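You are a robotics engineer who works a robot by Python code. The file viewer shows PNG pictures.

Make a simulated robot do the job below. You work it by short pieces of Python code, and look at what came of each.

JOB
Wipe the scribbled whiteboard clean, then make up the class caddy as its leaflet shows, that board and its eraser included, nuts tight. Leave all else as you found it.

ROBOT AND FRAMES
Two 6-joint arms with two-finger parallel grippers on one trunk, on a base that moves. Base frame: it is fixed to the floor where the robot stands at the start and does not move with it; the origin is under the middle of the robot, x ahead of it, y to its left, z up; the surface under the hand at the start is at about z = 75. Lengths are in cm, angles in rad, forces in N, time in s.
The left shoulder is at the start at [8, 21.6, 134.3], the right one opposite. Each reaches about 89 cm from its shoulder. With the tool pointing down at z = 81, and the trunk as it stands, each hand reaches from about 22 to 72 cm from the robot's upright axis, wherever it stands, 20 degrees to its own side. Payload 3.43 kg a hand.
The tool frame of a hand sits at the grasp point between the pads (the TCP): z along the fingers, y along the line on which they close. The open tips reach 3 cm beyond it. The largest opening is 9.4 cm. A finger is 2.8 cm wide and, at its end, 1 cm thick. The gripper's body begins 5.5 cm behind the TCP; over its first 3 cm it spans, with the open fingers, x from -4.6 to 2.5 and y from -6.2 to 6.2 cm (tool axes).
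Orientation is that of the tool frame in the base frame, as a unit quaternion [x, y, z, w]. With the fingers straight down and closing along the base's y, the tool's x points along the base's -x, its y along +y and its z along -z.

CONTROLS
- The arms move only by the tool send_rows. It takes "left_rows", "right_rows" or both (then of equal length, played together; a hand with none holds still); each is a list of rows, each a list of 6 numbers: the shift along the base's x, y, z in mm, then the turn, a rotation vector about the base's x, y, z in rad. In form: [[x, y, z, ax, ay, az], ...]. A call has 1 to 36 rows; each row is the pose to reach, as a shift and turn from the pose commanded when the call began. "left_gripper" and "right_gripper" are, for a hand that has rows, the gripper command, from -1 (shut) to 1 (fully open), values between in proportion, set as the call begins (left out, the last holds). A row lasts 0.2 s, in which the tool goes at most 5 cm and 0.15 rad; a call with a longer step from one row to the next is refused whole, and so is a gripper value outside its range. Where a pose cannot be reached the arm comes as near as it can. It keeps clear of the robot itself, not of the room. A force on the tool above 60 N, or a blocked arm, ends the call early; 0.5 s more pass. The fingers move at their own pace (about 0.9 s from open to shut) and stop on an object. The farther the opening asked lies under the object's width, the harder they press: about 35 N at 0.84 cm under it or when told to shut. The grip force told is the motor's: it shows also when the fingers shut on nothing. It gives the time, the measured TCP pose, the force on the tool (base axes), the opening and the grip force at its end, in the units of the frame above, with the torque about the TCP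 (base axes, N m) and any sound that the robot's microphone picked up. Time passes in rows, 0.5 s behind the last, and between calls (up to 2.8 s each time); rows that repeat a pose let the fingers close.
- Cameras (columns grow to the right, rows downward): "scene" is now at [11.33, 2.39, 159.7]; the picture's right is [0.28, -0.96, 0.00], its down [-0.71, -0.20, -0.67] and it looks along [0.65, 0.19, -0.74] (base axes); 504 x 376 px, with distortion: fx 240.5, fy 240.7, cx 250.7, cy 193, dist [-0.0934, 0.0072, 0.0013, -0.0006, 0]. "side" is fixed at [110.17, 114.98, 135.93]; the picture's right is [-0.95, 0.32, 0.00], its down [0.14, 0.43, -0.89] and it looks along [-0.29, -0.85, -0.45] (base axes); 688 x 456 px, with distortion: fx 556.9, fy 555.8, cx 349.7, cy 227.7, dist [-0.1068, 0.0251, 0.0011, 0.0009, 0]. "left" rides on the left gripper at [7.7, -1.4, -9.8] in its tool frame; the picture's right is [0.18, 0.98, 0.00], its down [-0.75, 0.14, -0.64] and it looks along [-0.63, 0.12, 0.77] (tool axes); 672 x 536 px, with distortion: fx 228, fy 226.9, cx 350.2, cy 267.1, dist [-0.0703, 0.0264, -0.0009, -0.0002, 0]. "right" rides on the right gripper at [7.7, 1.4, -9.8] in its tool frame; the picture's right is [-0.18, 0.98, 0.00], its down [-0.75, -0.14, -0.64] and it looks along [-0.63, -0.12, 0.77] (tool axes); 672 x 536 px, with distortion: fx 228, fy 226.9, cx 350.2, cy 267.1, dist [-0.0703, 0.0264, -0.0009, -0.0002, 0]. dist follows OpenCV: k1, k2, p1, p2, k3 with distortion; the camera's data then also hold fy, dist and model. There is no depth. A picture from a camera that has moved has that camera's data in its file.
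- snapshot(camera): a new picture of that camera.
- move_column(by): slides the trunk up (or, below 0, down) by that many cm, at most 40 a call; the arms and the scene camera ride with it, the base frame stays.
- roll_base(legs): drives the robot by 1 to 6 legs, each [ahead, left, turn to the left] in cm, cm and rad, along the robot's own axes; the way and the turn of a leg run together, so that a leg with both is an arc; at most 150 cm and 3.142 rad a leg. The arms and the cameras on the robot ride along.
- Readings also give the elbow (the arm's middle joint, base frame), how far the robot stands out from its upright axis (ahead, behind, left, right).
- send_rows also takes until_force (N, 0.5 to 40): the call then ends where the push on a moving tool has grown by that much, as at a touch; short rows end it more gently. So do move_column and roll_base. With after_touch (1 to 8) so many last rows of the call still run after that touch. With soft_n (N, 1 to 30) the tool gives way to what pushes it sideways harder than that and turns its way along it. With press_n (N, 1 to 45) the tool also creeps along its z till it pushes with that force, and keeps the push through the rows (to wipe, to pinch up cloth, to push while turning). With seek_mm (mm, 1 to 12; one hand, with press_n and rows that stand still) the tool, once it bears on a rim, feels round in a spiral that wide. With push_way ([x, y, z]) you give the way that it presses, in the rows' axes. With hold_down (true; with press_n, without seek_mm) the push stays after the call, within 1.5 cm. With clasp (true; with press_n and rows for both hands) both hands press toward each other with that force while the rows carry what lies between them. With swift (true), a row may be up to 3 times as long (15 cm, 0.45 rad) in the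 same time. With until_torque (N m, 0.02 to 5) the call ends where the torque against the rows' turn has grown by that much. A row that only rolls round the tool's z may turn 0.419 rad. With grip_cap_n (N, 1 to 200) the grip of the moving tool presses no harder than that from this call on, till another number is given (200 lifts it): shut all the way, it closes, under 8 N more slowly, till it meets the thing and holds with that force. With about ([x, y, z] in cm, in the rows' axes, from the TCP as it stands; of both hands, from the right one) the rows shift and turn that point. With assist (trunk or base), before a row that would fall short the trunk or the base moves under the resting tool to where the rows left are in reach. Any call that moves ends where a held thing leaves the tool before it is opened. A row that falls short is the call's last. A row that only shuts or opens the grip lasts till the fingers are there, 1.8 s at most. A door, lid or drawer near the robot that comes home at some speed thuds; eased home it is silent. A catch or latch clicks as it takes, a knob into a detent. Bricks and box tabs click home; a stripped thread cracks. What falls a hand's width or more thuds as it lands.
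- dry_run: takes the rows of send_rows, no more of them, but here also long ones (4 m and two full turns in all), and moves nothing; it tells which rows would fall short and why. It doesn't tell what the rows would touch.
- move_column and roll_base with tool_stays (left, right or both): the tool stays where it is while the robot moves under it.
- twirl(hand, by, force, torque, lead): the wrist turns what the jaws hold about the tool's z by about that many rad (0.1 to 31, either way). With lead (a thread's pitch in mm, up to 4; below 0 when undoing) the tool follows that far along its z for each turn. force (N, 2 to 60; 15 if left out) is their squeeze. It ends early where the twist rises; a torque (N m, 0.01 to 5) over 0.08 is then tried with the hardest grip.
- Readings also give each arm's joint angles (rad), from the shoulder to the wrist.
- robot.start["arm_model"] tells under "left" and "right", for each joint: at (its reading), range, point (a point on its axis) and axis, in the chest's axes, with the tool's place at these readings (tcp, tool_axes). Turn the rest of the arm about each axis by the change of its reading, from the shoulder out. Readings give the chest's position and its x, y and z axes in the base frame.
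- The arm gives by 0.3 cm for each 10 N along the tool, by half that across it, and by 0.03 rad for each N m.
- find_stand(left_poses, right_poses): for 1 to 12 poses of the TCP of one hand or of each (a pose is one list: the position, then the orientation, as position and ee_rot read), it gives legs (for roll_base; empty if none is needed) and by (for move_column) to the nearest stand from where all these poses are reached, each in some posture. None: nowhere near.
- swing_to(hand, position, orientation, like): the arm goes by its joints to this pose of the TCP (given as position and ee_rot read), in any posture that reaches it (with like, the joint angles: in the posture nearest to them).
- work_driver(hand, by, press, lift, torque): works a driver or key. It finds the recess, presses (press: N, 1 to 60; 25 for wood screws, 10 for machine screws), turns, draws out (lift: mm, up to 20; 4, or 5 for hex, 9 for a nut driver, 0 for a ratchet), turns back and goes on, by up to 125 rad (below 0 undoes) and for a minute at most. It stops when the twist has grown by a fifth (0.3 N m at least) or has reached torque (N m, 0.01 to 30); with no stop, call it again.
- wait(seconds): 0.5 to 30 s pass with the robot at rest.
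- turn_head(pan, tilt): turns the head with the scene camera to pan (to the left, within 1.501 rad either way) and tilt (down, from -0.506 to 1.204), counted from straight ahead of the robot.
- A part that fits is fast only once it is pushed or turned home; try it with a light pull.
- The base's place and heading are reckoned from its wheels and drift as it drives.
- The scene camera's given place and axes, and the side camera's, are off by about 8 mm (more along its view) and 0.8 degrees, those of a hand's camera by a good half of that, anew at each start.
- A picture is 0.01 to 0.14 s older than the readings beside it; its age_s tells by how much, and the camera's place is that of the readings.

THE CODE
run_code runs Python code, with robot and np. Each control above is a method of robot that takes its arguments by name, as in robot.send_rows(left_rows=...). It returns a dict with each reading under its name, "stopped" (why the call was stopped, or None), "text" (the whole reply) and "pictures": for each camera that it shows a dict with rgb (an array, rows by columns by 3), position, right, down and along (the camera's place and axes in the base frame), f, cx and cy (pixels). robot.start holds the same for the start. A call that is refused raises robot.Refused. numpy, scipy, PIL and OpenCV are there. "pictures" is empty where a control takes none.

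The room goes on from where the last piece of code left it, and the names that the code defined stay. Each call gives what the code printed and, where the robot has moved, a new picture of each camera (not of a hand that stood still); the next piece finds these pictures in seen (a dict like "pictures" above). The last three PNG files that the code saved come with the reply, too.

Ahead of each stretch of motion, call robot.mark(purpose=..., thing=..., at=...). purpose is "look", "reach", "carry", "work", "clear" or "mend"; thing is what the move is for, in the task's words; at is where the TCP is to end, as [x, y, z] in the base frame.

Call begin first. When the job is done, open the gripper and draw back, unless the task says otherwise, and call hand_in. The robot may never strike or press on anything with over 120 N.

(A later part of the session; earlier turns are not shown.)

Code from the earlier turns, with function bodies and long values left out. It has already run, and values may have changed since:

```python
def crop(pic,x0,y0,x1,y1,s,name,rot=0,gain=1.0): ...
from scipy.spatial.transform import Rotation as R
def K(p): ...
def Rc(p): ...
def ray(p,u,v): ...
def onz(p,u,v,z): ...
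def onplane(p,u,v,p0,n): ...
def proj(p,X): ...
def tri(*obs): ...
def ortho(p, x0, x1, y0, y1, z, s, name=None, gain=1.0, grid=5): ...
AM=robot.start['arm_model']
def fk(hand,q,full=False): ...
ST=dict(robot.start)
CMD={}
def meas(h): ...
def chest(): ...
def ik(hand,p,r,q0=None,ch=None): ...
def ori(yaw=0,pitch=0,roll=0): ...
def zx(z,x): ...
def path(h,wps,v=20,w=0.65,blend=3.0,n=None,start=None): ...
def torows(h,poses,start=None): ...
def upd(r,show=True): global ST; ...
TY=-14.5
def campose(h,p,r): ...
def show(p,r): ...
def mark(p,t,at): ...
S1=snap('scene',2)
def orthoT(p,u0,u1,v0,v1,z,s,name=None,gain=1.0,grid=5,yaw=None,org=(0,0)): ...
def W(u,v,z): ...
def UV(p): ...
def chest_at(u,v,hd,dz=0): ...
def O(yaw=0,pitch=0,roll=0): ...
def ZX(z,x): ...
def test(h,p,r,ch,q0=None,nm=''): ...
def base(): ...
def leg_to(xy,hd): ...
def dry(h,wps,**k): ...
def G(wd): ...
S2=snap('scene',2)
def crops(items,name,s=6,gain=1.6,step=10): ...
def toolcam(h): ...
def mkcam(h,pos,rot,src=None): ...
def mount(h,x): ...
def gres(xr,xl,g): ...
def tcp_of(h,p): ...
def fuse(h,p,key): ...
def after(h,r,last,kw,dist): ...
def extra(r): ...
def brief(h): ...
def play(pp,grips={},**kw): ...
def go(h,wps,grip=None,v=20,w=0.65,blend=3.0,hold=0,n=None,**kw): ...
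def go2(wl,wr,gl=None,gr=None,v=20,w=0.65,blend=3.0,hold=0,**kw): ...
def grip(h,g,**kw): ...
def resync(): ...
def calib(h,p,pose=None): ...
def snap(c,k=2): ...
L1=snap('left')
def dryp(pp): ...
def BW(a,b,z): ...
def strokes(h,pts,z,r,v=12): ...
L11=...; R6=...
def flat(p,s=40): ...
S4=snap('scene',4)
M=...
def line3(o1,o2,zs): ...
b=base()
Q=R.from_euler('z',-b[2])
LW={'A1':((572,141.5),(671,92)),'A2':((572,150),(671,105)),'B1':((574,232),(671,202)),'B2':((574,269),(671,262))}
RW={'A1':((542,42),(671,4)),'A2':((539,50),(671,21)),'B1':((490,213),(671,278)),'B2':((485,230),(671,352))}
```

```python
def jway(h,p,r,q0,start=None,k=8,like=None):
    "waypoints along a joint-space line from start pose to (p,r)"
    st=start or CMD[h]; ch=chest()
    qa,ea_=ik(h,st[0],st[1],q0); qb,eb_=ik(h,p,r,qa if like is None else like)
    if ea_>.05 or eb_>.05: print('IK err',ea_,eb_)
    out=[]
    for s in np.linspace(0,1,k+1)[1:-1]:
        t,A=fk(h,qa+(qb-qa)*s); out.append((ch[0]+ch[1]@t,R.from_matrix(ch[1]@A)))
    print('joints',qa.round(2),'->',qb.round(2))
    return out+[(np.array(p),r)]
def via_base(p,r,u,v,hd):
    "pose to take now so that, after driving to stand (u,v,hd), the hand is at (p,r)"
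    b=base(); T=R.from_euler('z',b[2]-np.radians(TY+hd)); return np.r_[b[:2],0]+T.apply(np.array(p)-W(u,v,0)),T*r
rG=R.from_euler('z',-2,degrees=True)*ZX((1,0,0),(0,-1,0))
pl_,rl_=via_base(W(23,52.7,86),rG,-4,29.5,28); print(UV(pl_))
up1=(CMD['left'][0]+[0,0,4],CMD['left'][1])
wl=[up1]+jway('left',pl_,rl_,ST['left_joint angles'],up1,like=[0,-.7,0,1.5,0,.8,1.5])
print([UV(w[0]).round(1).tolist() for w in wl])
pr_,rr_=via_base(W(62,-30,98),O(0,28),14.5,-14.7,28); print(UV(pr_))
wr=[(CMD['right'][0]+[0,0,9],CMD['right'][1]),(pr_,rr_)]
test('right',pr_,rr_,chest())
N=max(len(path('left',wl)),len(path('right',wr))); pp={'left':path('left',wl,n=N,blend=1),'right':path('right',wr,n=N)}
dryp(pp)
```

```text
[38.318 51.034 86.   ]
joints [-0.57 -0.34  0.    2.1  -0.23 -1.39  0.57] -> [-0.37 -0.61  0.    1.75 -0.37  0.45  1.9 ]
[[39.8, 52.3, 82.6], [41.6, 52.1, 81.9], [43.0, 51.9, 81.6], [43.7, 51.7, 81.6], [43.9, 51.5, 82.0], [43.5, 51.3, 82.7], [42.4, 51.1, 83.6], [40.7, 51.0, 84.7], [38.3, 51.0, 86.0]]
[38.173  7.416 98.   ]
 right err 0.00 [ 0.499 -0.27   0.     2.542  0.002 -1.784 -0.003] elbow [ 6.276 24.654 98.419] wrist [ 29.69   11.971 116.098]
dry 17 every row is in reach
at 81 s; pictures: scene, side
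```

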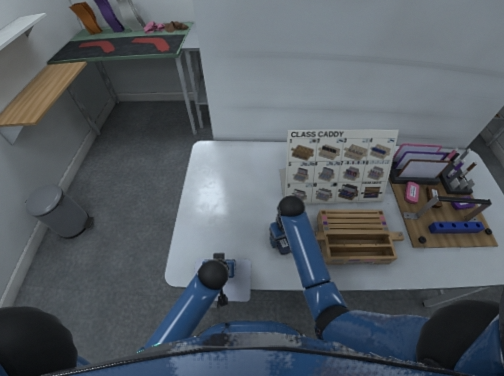

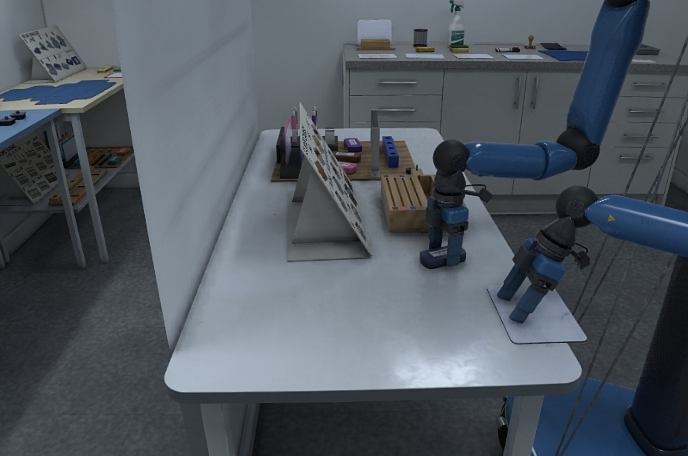

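```python
hump=[0,2,3,3.5,3.5,3.2,2.5,1.4,0]
wl=[(p+[0,0,h_],r) for (p,r),h_ in zip(wl,hump)]
N=max(len(path('left',wl)),len(path('right',wr))); pp={'left':path('left',wl,n=N,blend=2),'right':path('right',wr,n=N)}
if dryp(pp):
    mark('reach','whiteboard (its overhanging edge)',wl[-1][0])
    play(pp,{'left':G(3.0),'right':G(6.3)})
    RC1=snap('right',3)
    def drive(u,v,hd,**k):
        lg=leg_to(W(u,v,0),np.radians(TY+hd)); r=upd(robot.roll_base(legs=[lg],**k),False); resync()
        b=base(); print('leg',np.round(lg,2),'now',UV(np.r_[b[:2],0]),np.degrees(b[2])-TY,r['stopped']); extra(r); brief('left'); brief('right')
    mark('reach','whiteboard (its overhanging edge)',W(23,52.7,86))
    drive(-4,29.5,28)
    L13=snap('left'); RC2=snap('right',3)
    orthoT(L13,24,50,35,70,75.25,28,'a.png',1.3,1)
    crop(RC1,0,0,672,420,2,'b.png',180,1.4)
```

```text
dry 17 left hand would fall short: row 14, 15, 16, 17 (row 14: the arm can't take that pose from this posture; short by 1.1 cm and 0.14 rad; another posture of the arm reaches the last pose; with assist the robot looks for a place from which the rows are in reach)
at 81 s; pictures: scene, side
```

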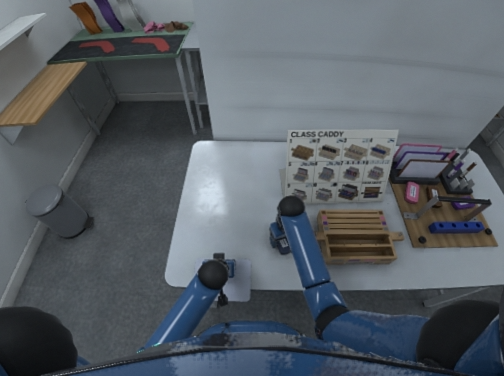

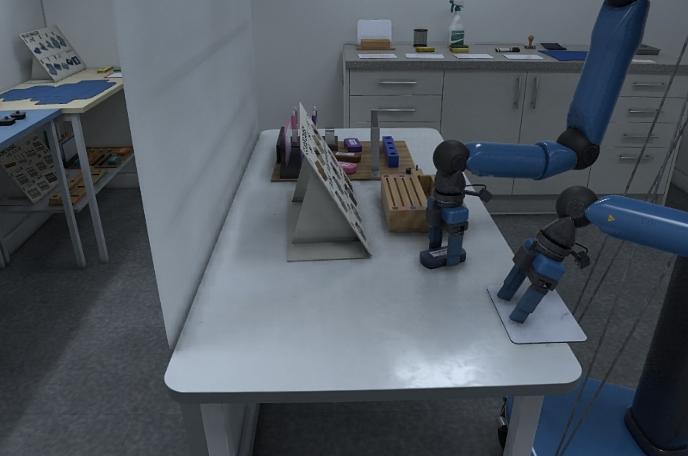

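```python
def drive(u,v,hd,**k):
    lg=leg_to(W(u,v,0),np.radians(TY+hd)); r=upd(robot.roll_base(legs=[lg],**k),False); resync()
    b=base(); print('leg',np.round(lg,2),'now',UV(np.r_[b[:2],0]),np.degrees(b[2])-TY,r['stopped']); extra(r); brief('left'); brief('right')
pl_,rl_=via_base(W(23,52.7,87),rG,-4,29.5,28)
up1=(CMD['left'][0]+[0,0,7],CMD['left'][1])
wl=[up1]+jway('left',pl_,rl_,ST['left_joint angles'],up1,k=16,like=[0,-.7,0,1.5,0,.8,1.5])
print(min(w[0][2] for w in wl))
N=max(len(path('left',wl)),len(path('right',wr))); pp={'left':path('left',wl,n=N,blend=1),'right':path('right',wr,n=N)}
if dryp(pp):
    mark('reach','whiteboard (its overhanging edge)',wl[-1][0])
    play(pp,{'left':G(3.0),'right':G(6.3)})
    RC1=snap('right',3)
    mark('reach','whiteboard (its overhanging edge)',W(23,52.7,87))
    drive(-4,29.5,28)
    L13=snap('left'); RC2=snap('right',3)
    orthoT(L13,24,50,35,70,75.25,28,'a.png',1.3,1)
    crop(RC1,0,0,672,420,2,'b.png',180,1.4)
```

```text
joints [-0.57 -0.33  0.    2.18 -0.23 -1.48  0.55] -> [-0.37 -0.62  0.    1.79 -0.39  0.43  1.93]
83.95721479599962
dry 18 every row is in reach
left t 84.6 uvz [38.2  51.01 86.99] F [-0.4  0.1 -0.7] T [-0.02  0.01 -0.02] w 2.96 g 0.1 q [-0.37 -0.62  0.    1.8  -0.41  0.43  1.94] chest z 134.32 stop None
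right t 84.6 uvz [38.04  7.39 98.09] F [-0.5  0.2  0.2] T [-0.03 -0.02 -0.02] w 6.29 g 0.0 q [ 0.5  -0.27  0.    2.55  0.01 -1.79 -0.01] chest z 134.32 stop None
leg [-10.77 -11.76   0.49] now [-3.674 29.345  0.   ] 28.079099744600512 None
left t 86.9 uvz [23.27 52.63 87.02] F [ 0.2 -0.9  0.4] T [-0.02  0.04 -0.01] w 2.96 g 0.1 q [-0.37 -0.62  0.    1.8  -0.41  0.43  1.94] chest z 134.39 stop None
right t 86.9 uvz [43.52 14.21 97.97] F [-0.  -1.1  0. ] T [ 0.01 -0.01 -0.02] w 6.29 g 0.1 q [ 0.5  -0.27  0.    2.55  0.   -1.78 -0.01] chest z 134.39 stop None
at 87 s; pictures: scene, right, left, side, a.png, b.png
```

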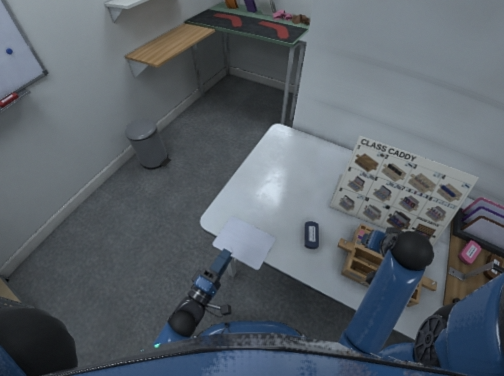

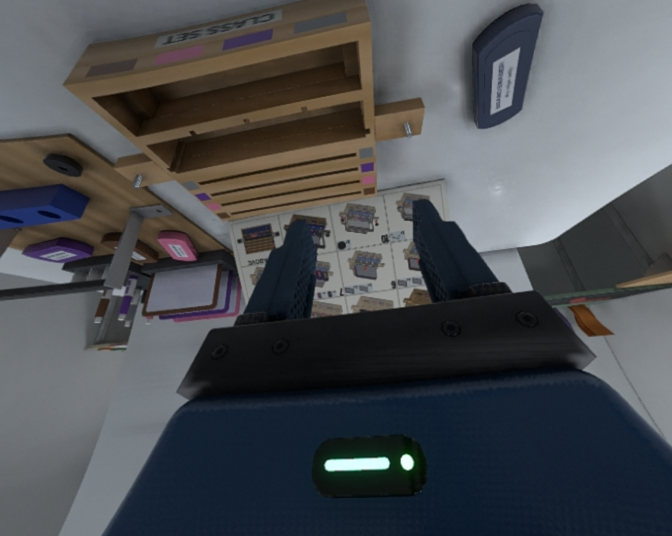

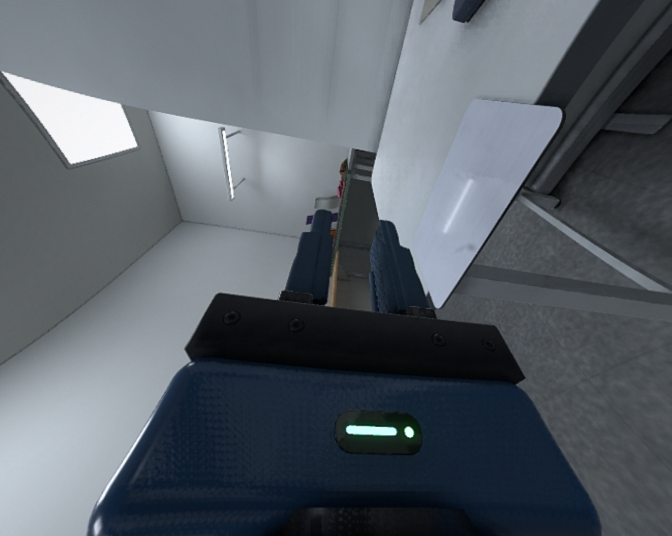

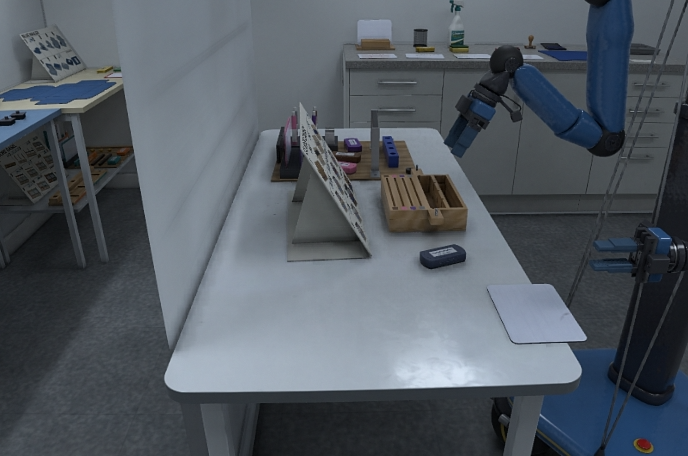

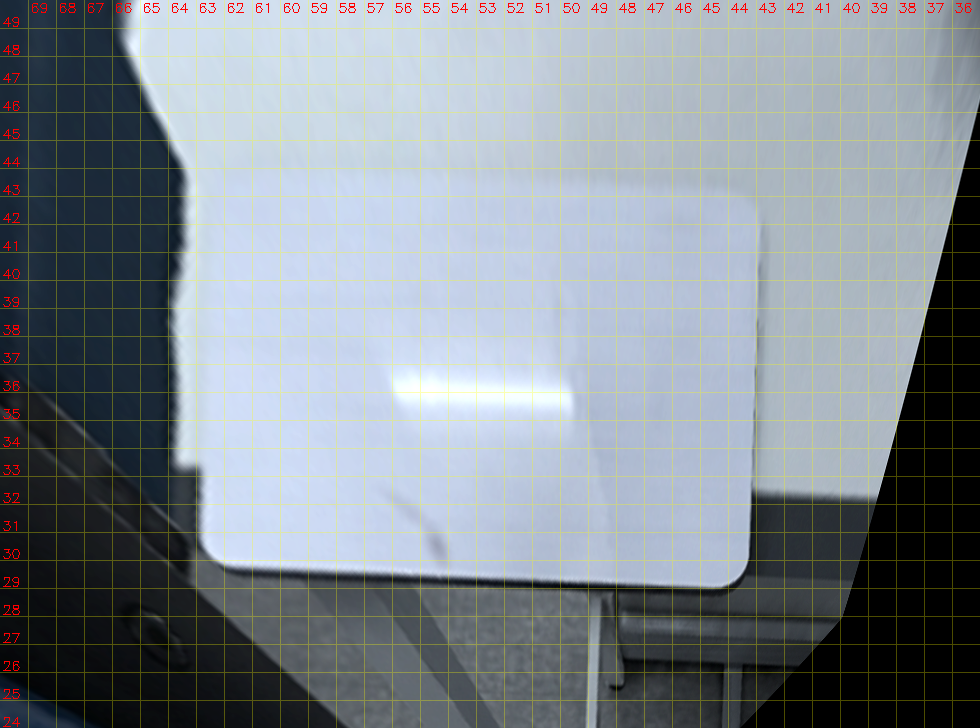

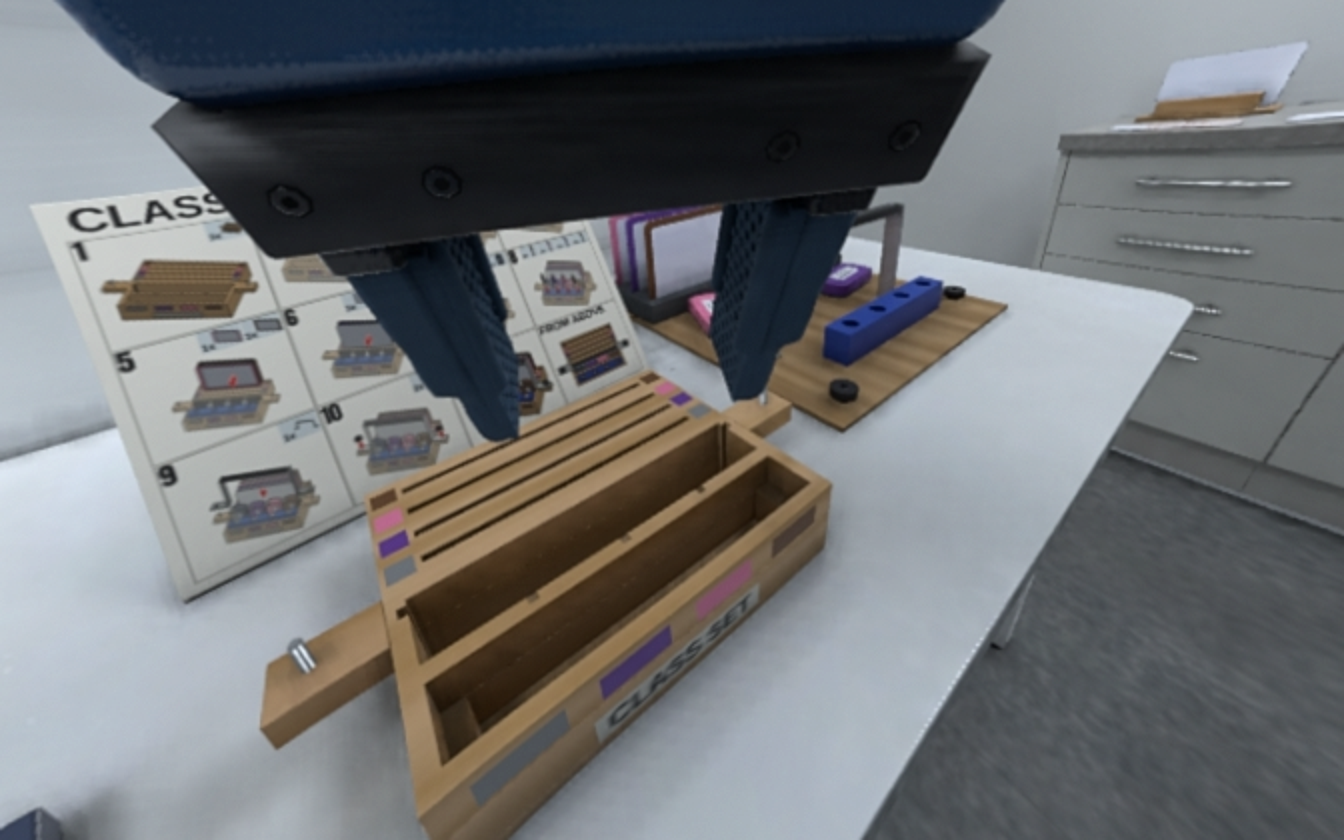

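```python
rG=R.from_euler('z',-2.3,degrees=True)*ZX((1,0,0),(0,-1,0))
wl=[(W(24.5,53.15,75.2),rG)]
if dry('left',wl):
    mark('reach','whiteboard (its overhanging edge)',W(28.9,53,75.2))
    go('left',wl,v=15)
    L14=snap('left')
    crops([(L14,270,20,450,320)],'a.png',4,1.5,10)
    for z in(75.0,75.3): print(z,proj(L14,[W(29.0,44.5,z),W(29.35,53,z),W(29.6,58,z)]).round(1).tolist())
```

```text
dry left 5 every row is in reach
left t 88.5 uvz [24.47 53.22 75.19] F [-0.1 -0.1  0.4] T [ 0.01 -0.02  0.  ] w 2.96 g 0.0 q [-0.34 -0.38  0.    1.22 -0.28  0.75  1.78] chest z 134.36 stop None
75.0 [[387.1, 75.2], [354.4, 220.4], [343.0, 270.8]]
75.3 [[381.4, 73.7], [350.3, 219.7], [339.6, 270.3]]
at 88 s; pictures: scene, left, side, a.png
```

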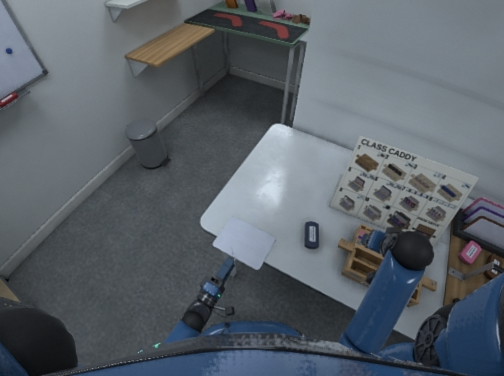

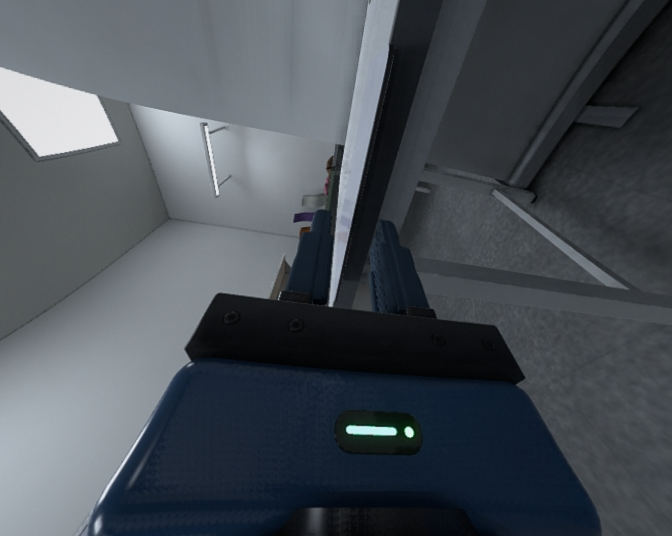

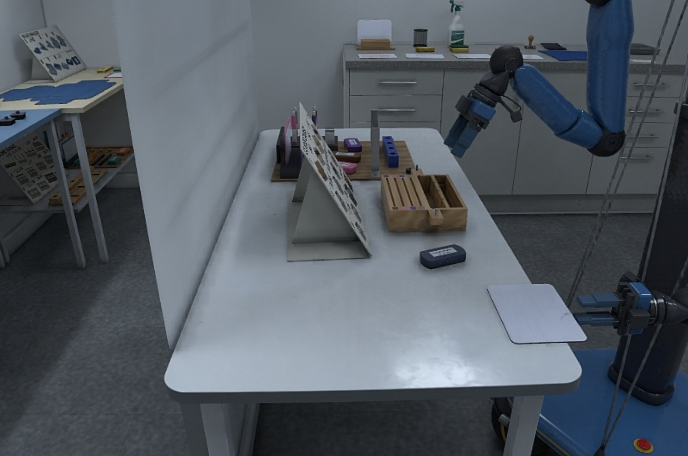

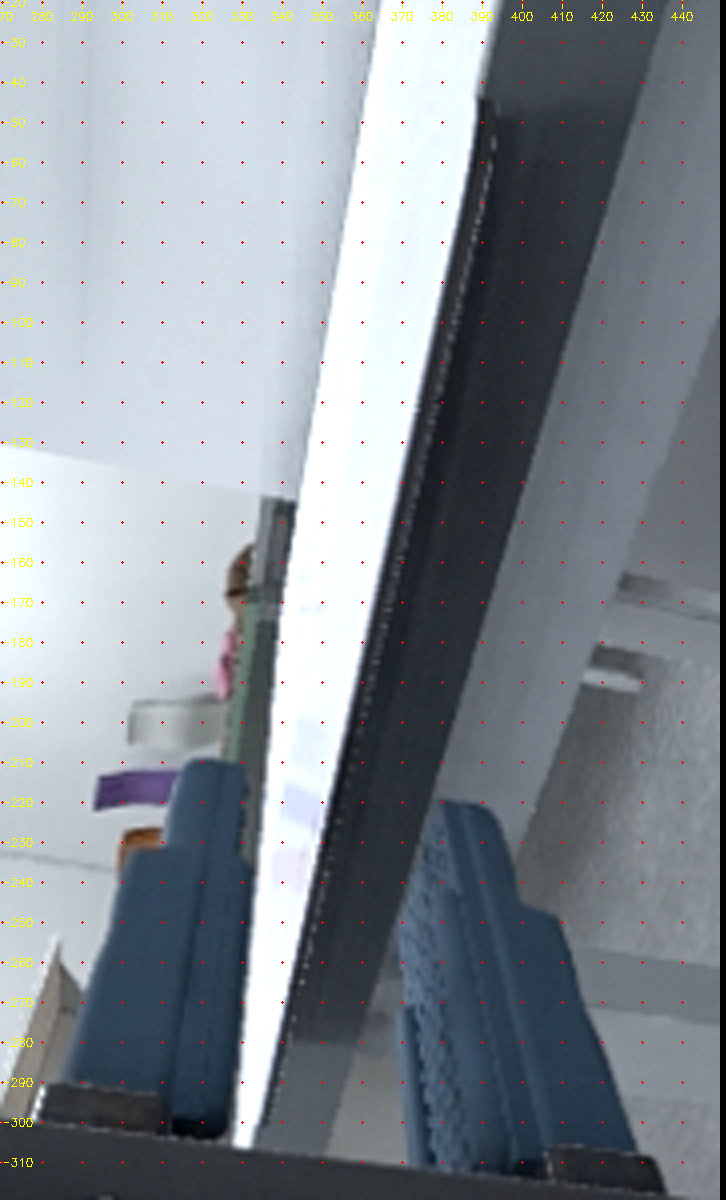

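```python
go('left',[(W(28.9,53.0,75.1),rG)],v=8)
L15=snap('left')
if np.linalg.norm(ST['left_wrist_force'])<3:
    grip('left',-1,grip_cap_n=200)
```

```text
left t 90.0 uvz [28.9  53.04 75.06] F [ 0.1  0.5 -0.1] T [ 0.04 -0.02  0.01] w 2.96 g 0.1 q [-0.4  -0.28  0.    1.15 -0.21  0.71  1.73] chest z 134.36 stop None
left t 90.7 uvz [28.91 53.04 75.04] F [ 0.2 -0.3  0.2] T [-0.02 -0.01  0.  ] w 0.63 g 35.0 q [-0.4  -0.28  0.    1.15 -0.21  0.71  1.73] chest z 134.36 stop None
at 91 s; pictures: scene, left, side
```

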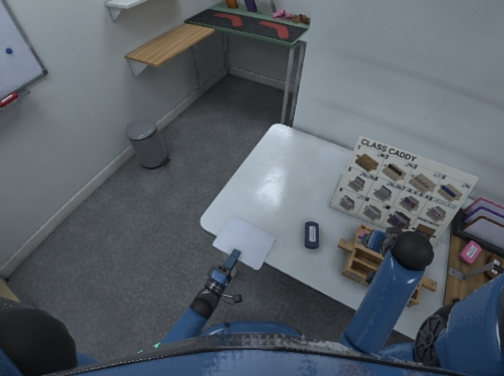

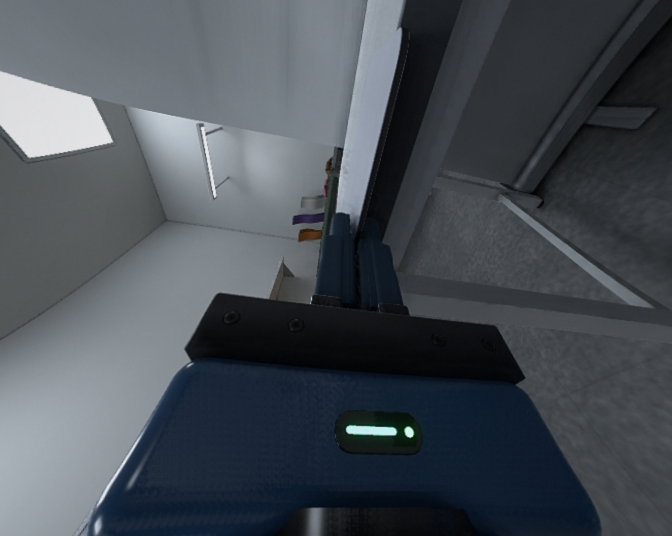

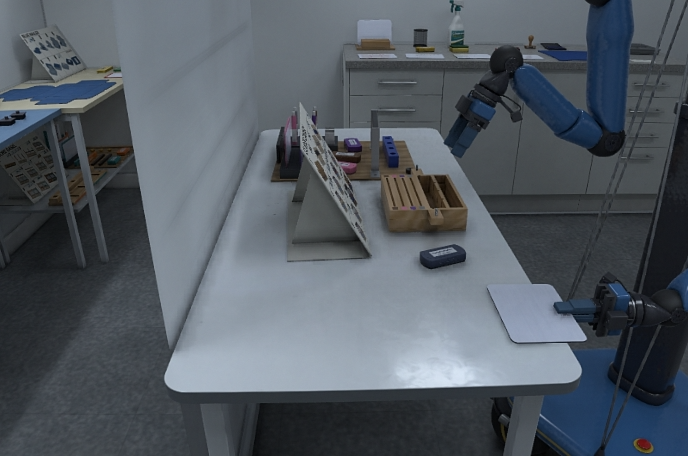

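```python
a=np.radians(61)
pl_,rl_=via_base(W(30,42,90),ZX((np.cos(a),np.sin(a),0),(np.sin(a),-np.cos(a),0)),14,-14.7,28)
wl=[(CMD['left'][0]+[0,0,4],CMD['left'][1]),(pl_,rl_)]
test('left',pl_,rl_,chest(),ST['left_joint angles'])
if dry('left',wl):
    mark('carry','whiteboard',pl_)
    go('left',wl,v=18,blend=2)
    L16=snap('left')
```

```text
left err 0.00 [ 0.551 -0.441  0.     1.808  0.114  0.204  1.459] elbow [-12.954  41.918 100.022] wrist [ 2.335 68.138 90.001]
dry left 13 left hand would fall short: row 9, 10, 11, 12, 13 (row 9: the arm would meet the robot's body; short by 1.9 cm and 0.052 rad; the last pose is in reach with the trunk moved by 15.0 cm; with assist the robot looks for a place from which the rows are in reach)
at 91 s; pictures: scene, side
```

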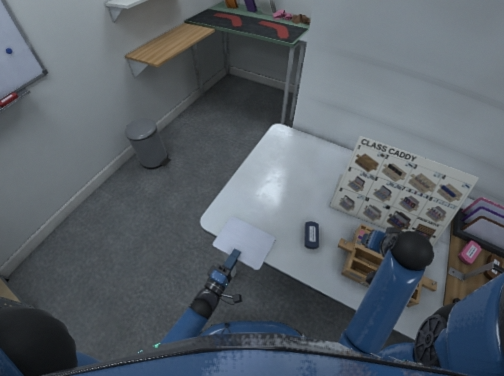

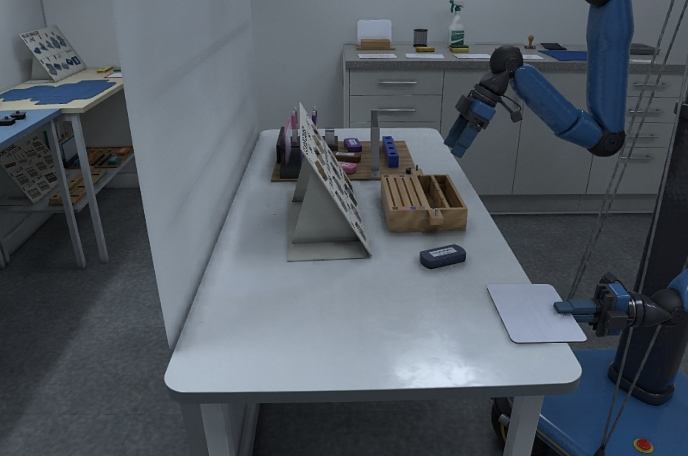

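```python
def fkw(h,q):
    t,A=fk(h,q); ch=chest(); return ch[0]+ch[1]@t,R.from_matrix(ch[1]@A)
qP=[0.5,-0.05,0,1.72,0,-0.35,1.5]
pl_,rl_=fkw('left',qP); print(UV(pl_))
up1=(CMD['left'][0]+[0,0,4],CMD['left'][1])
wl=[up1]+jway('left',pl_,rl_,ST['left_joint angles'],up1,k=16,like=qP)
print([UV(p+r.apply([0,0,14.5])).round(0).tolist() for p,r in wl[::3]])
if dry('left',wl,v=18,blend=1):
    mark('carry','whiteboard',pl_)
    go('left',wl,v=18,blend=1)
    L16=snap('left')
```

```text
[22.534 97.34  92.398]
joints [-0.39 -0.37  0.    1.37 -0.26  0.57  1.79] -> [ 0.5  -0.05  0.    1.72 -0.   -0.35  1.5 ]
[[43.0, 52.0, 79.0], [47.0, 64.0, 80.0], [47.0, 76.0, 82.0], [44.0, 87.0, 84.0], [40.0, 98.0, 86.0], [33.0, 107.0, 88.0]]
dry left 17 every row is in reach
left t 95.0 uvz [22.38 97.32 92.32] F [ 0.1 -0.5 -1.2] T [-0.    0.01  0.01] w 0.63 g 34.6 q [ 0.5  -0.05  0.    1.72 -0.02 -0.34  1.52] chest z 134.36 stop None
at 95 s; pictures: scene, left, side
```

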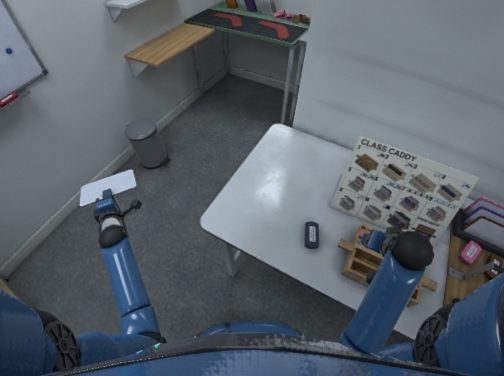

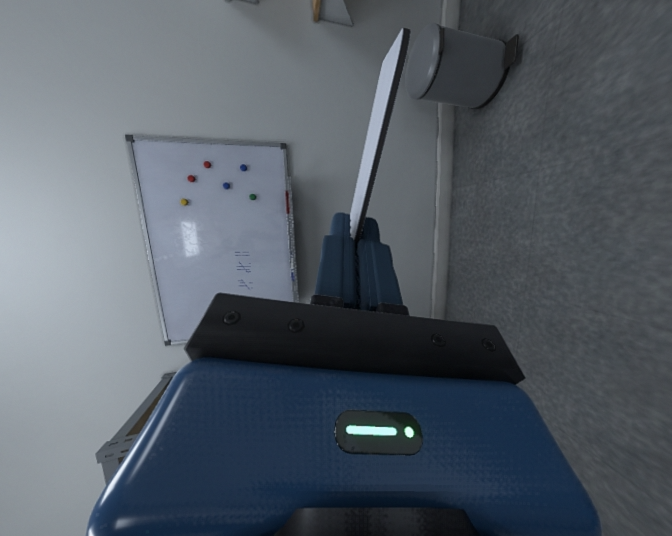

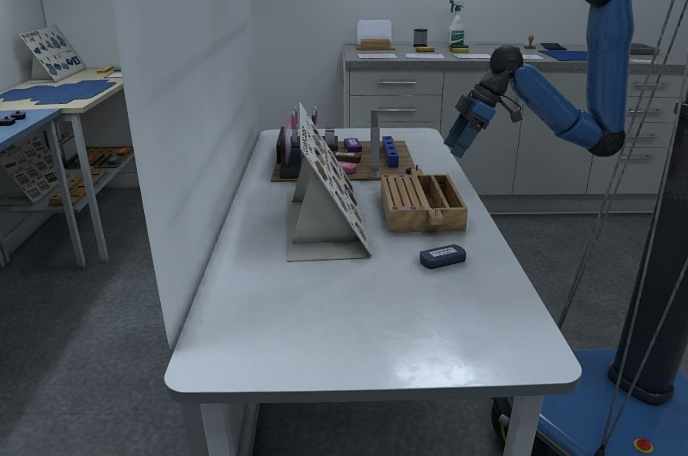

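```python
mark('reach','long divider',W(62,-30,98))
drive(14,-14.7,28)
upd(robot.turn_head(pan=-0.5,tilt=1.0),False)
RT1=snap('right',3); S5=snap('scene',3)
crop(RT1,100,0,600,330,3,'a.png',180,1.4)
```

```text
leg [ -5.12 -47.19  -0.  ] now [ 13.787 -13.57    0.   ] 28.02180396508743 None
left t 98.4 uvz [39.93 54.23 92.29] F [-0.1  0.2 -1.1] T [0.01 0.05 0.02] w 0.63 g 35.4 q [ 0.5  -0.06  0.    1.72 -0.02 -0.34  1.52] chest z 134.31 stop None
right t 98.4 uvz [ 61.07 -28.77  98.12] F [-0.8 -0.2  0.5] T [ 0.01  0.01 -0.02] w 6.29 g 0.1 q [ 0.5  -0.27  0.    2.55  0.   -1.78 -0.01] chest z 134.31 stop None
at 100 s; pictures: scene, right, left, side, a.png
```

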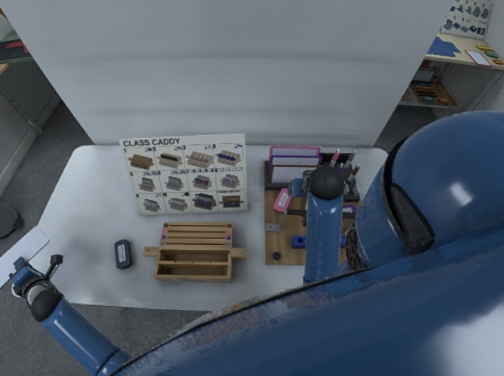

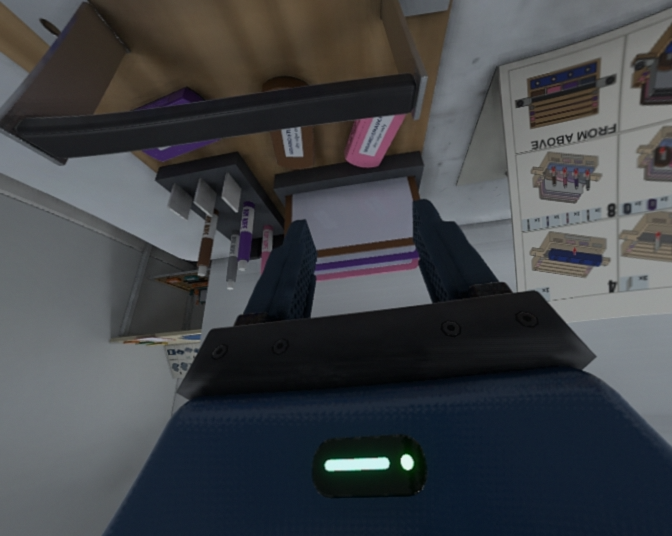

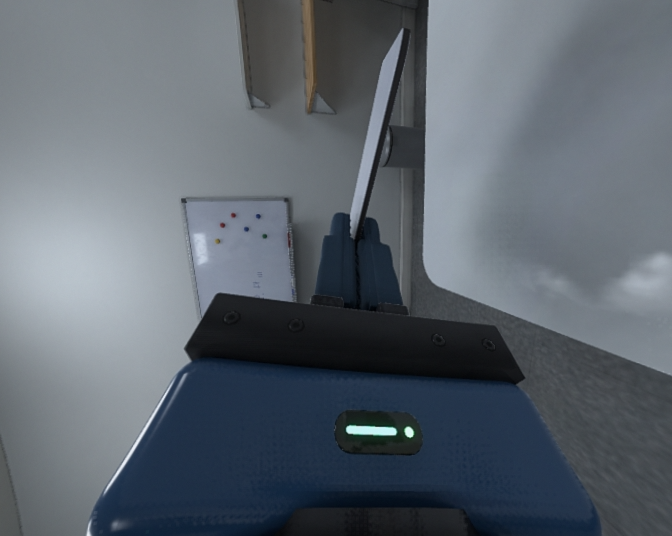

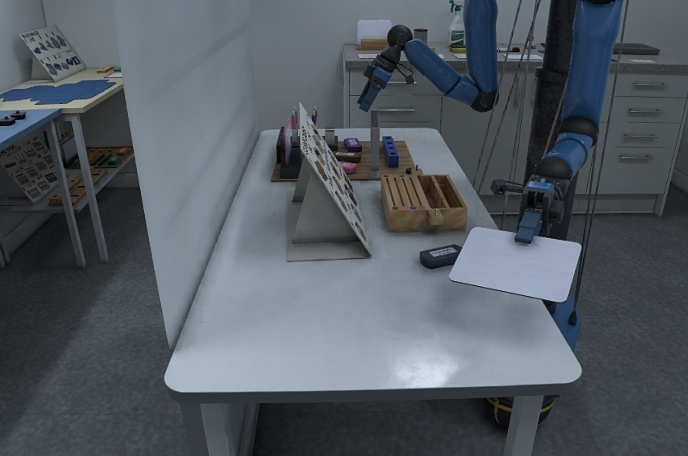

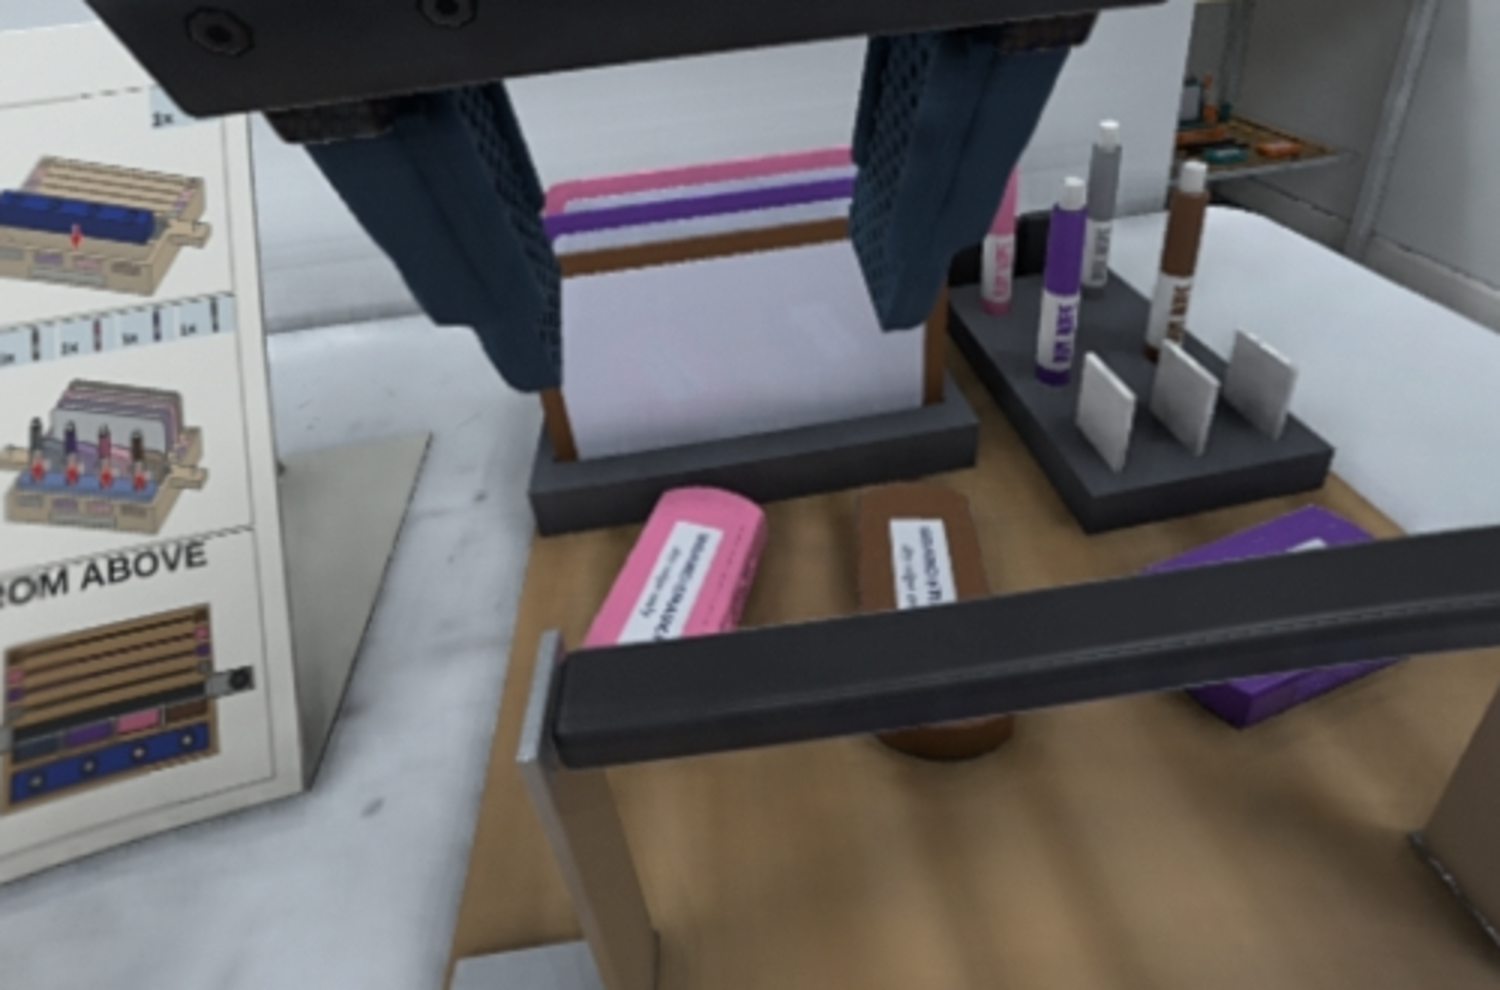

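```python
wr=[(W(76,-42,100),O(35,18)),(W(87.5,-47,98),O(89))]
test('right',*wr[-1],chest())
if dry('right',wr):
    mark('reach','long divider',wr[-1][0])
    go('right',wr,grip=G(2.6))
    RT2=snap('right',3)
    crop(RT2,150,0,600,330,3.2,'a.png',0,1.8)
```

```text
right err 0.00 [ 0.802  0.786  0.     1.127  0.    -1.913 -1.865] elbow [ 57.855 -37.465 111.332] wrist [ 87.507 -47.009 118.504]
dry right 15 right hand would fall short: row 5, 6, 7, 8, 9, 10, 11, 12, 13 (row 5: joint 5 at its end (1 is at the shoulder); short by 2.9 cm and 0.087 rad; another posture of the arm reaches the last pose; with assist the robot looks for a place from which the rows are in reach)
at 100 s; pictures: scene, side
```

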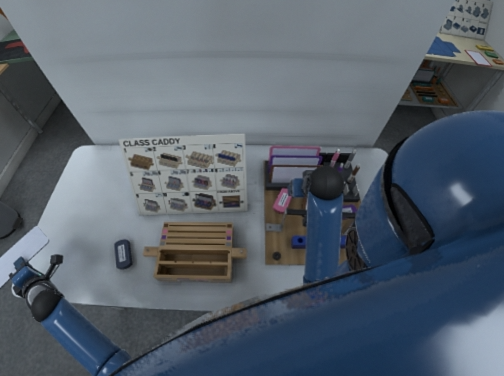

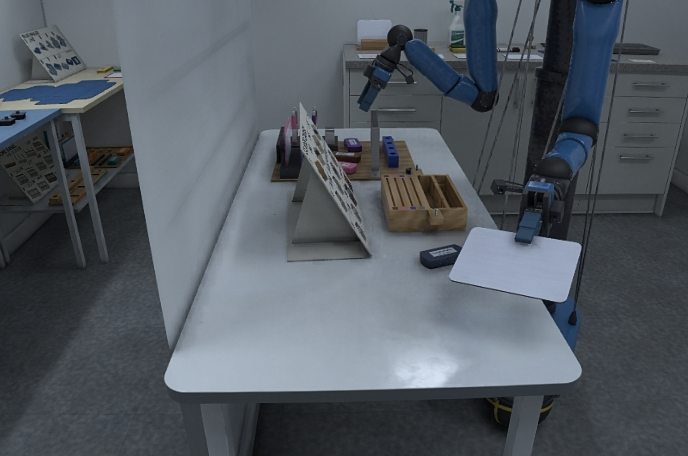

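```python
wr=jway('right',W(87.5,-47,98),O(89),ST['right_joint angles'],k=8)
print([UV(p).round(1).tolist() for p,r in wr])
if dry('right',wr) and min(p[2] for p,r in wr)>95.5:
    mark('reach','long divider',wr[-1][0])
    go('right',wr,grip=G(2.6))
    RT2=snap('right',3)
    crop(RT2,150,0,600,330,3.2,'a.png',0,1.8)
```

```text
joints [ 0.49 -0.27  0.    2.55 -0.01 -1.78  0.  ] -> [ 0.8   0.79  0.    1.13  0.   -1.91 -1.86]
[[65.4, -30.1, 95.8], [69.7, -31.8, 94.1], [73.7, -33.8, 93.2], [77.5, -36.1, 92.9], [80.8, -38.6, 93.3], [83.6, -41.3, 94.3], [85.9, -44.1, 95.9], [87.5, -47.0, 98.0]]
dry right 15 every row is in reach
at 100 s; pictures: scene, side
```

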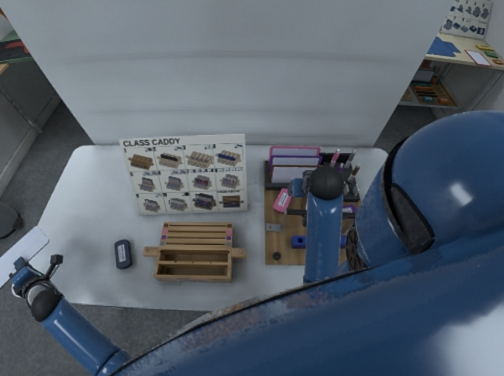

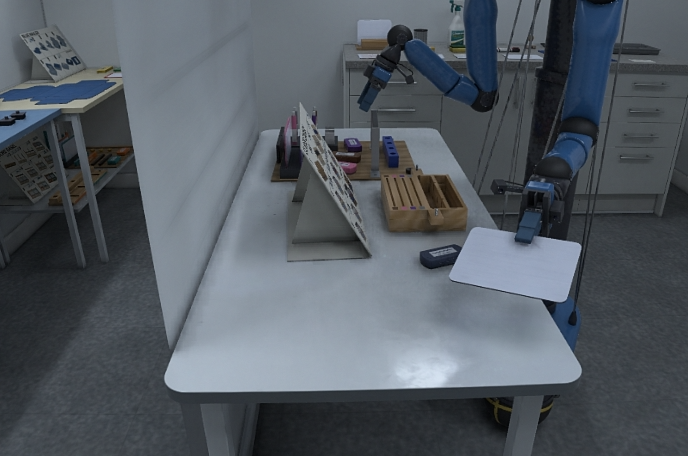

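```python
def shoulder(h):
    c=chest(); return c[0]+c[1]@np.array(AM[h]['point'][1])
def lean(h,p,r,deg):
    d=p-shoulder(h); d[2]=0; d/=np.linalg.norm(d)
    return R.from_rotvec(np.cross([0,0,-1],d)*np.radians(deg))*r
def chk(h,ps,verbose=False,ch=None):
    q=np.array(ST[h+'_joint angles']); worst=0; Q=[]
    for p,r in ps:
        q,e=ik(h,p,r,q,ch); worst=max(worst,e); Q.append(q)
    Q=np.array(Q); print('chk err %.2f'%worst,'min',Q.min(0).round(2),'max',Q.max(0).round(2)); return worst
def relieve(h,ps,lim=1.95):
    q=np.array(ST[h+'_joint angles']); need=[]
    for p,r in ps:
        for dg in np.arange(0,50,1.5):
            q2,e=ik(h,p,lean(h,p,r,dg),q)
            if e<.02 and abs(q2[5])<lim: break
        q=q2; need.append(dg)
    need=np.array(need,float); N=len(need)
    sm=np.array([max(need[j]-3.0*abs(i-j) for j in range(N)) for i in range(N)])
    if N>2: sm[1:-1]=np.maximum(need[1:-1],(sm[:-2]+2*sm[1:-1]+sm[2:])/4)
    sm[-1]=need[-1]
    if sm.max()>0: print('lean',sm.round(0))
    return [(p,lean(h,p,r,dg)) for (p,r),dg in zip(ps,sm)]
pm=W(77,-41,98); wr=[(pm,lean('right',pm,O(45),20)),(W(87.5,-47,98),O(89))]
ps=relieve('right',path('right',wr)); chk('right',ps)
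if dryp({'right':ps}):
    mark('reach','long divider',wr[-1][0])
    play({'right':ps},{'right':G(2.6)})
    RT2=snap('right',3)
    crop(RT2,150,0,600,330,3.2,'a.png',0,1.8)
```

```text
lean [0. 0. 0. 0. 0. 0. 0. 0. 0. 0. 2. 2. 0. 0. 0.]
chk err 0.00 min [ 0.51 -0.25  0.    1.13  0.   -1.94 -1.86] max [ 0.8   0.79  0.    2.53  0.04 -1.8  -0.04]
dry 15 every row is in reach
right t 103.2 uvz [ 87.54 -47.26  98.04] F [-0.7  1.1 -0.9] T [ 0.   -0.04  0.01] w 2.58 g 0.1 q [ 0.81  0.79  0.    1.11  0.   -1.91 -1.87] chest z 134.29 stop None
at 103 s; pictures: scene, right, side, a.png
```

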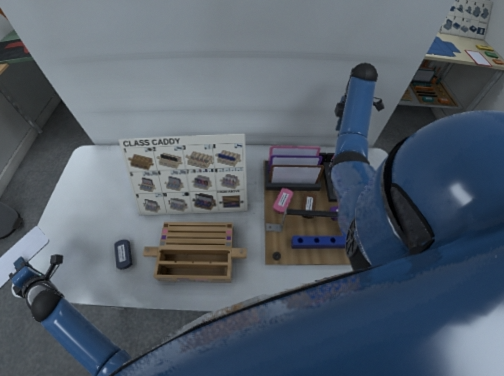

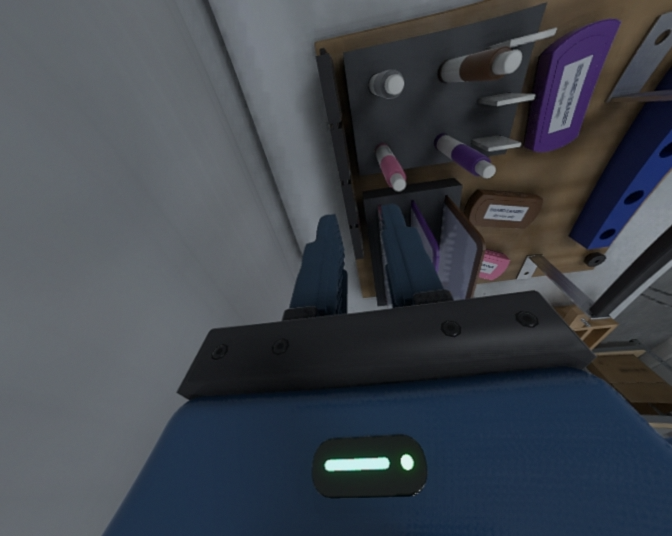

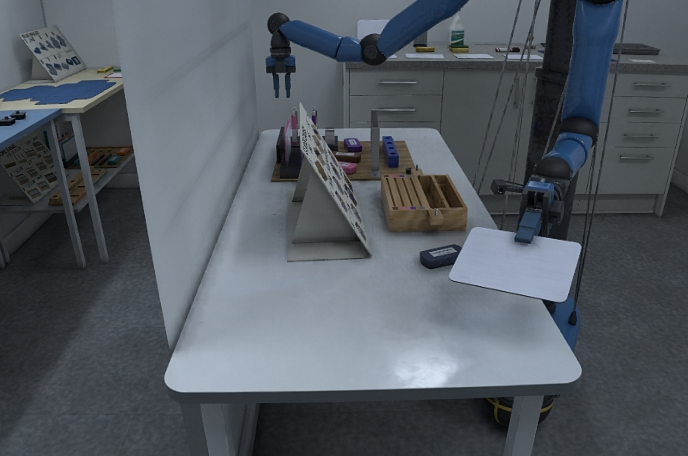

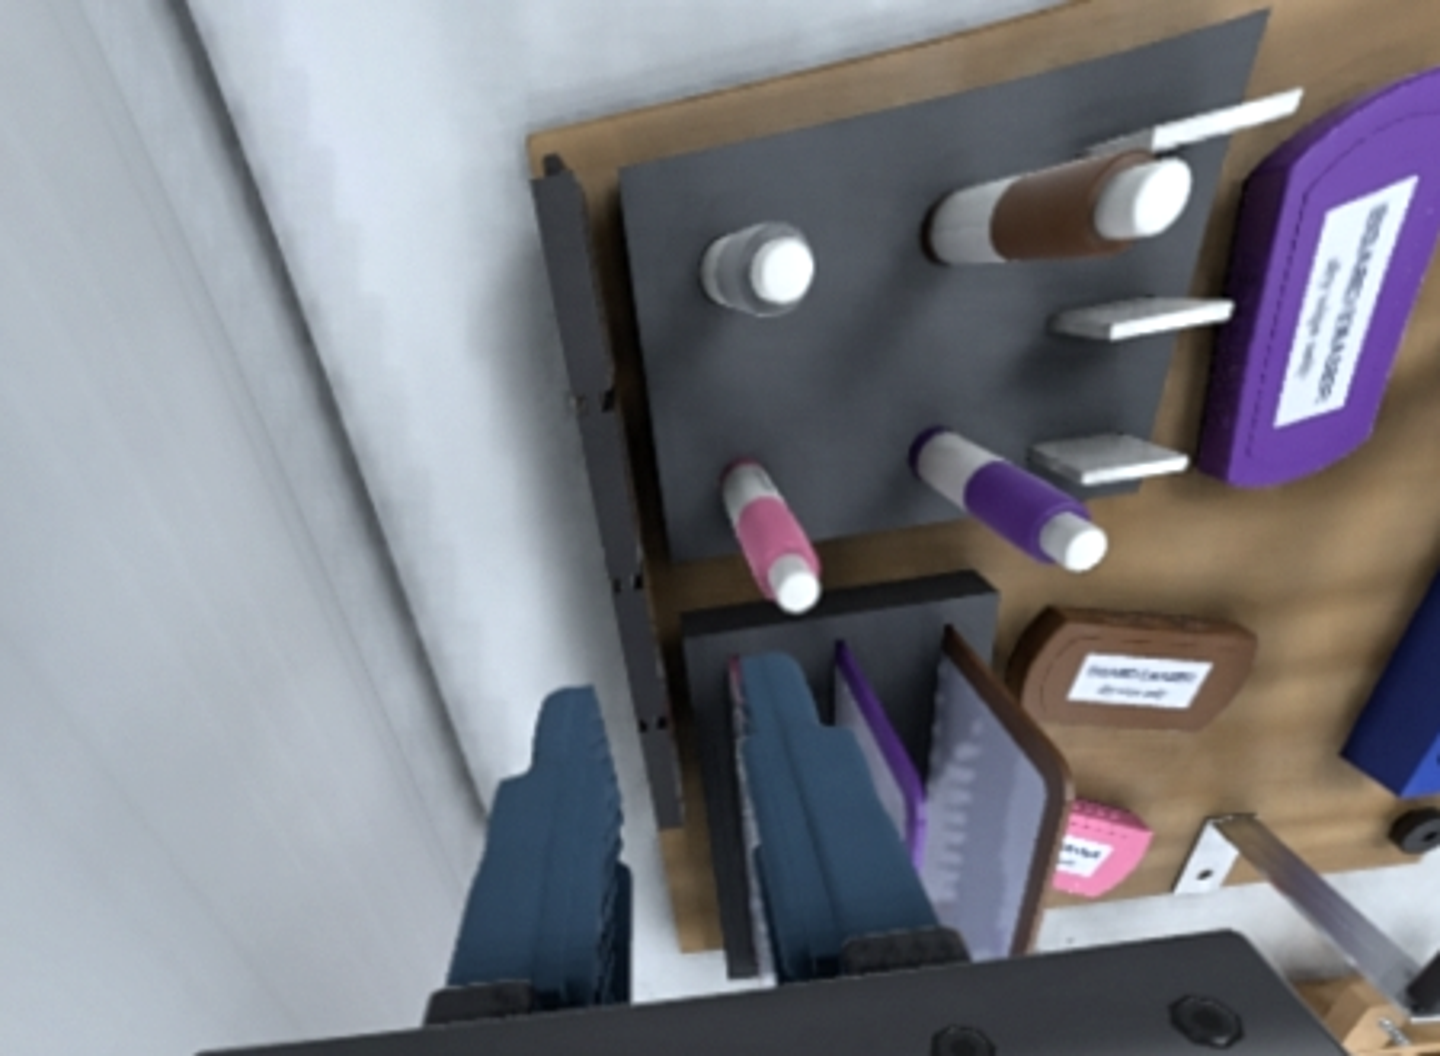

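```python
crops([(RT2,305,35,415,270),(RT1,160,160,300,300)],'a.png',5,3.0,10)
crops([(RT2,420,15,570,195),(RT1,160,160,250,230)],'b.png',6,2.0,10)
```

```text
at 103 s; pictures: a.png, b.png
```

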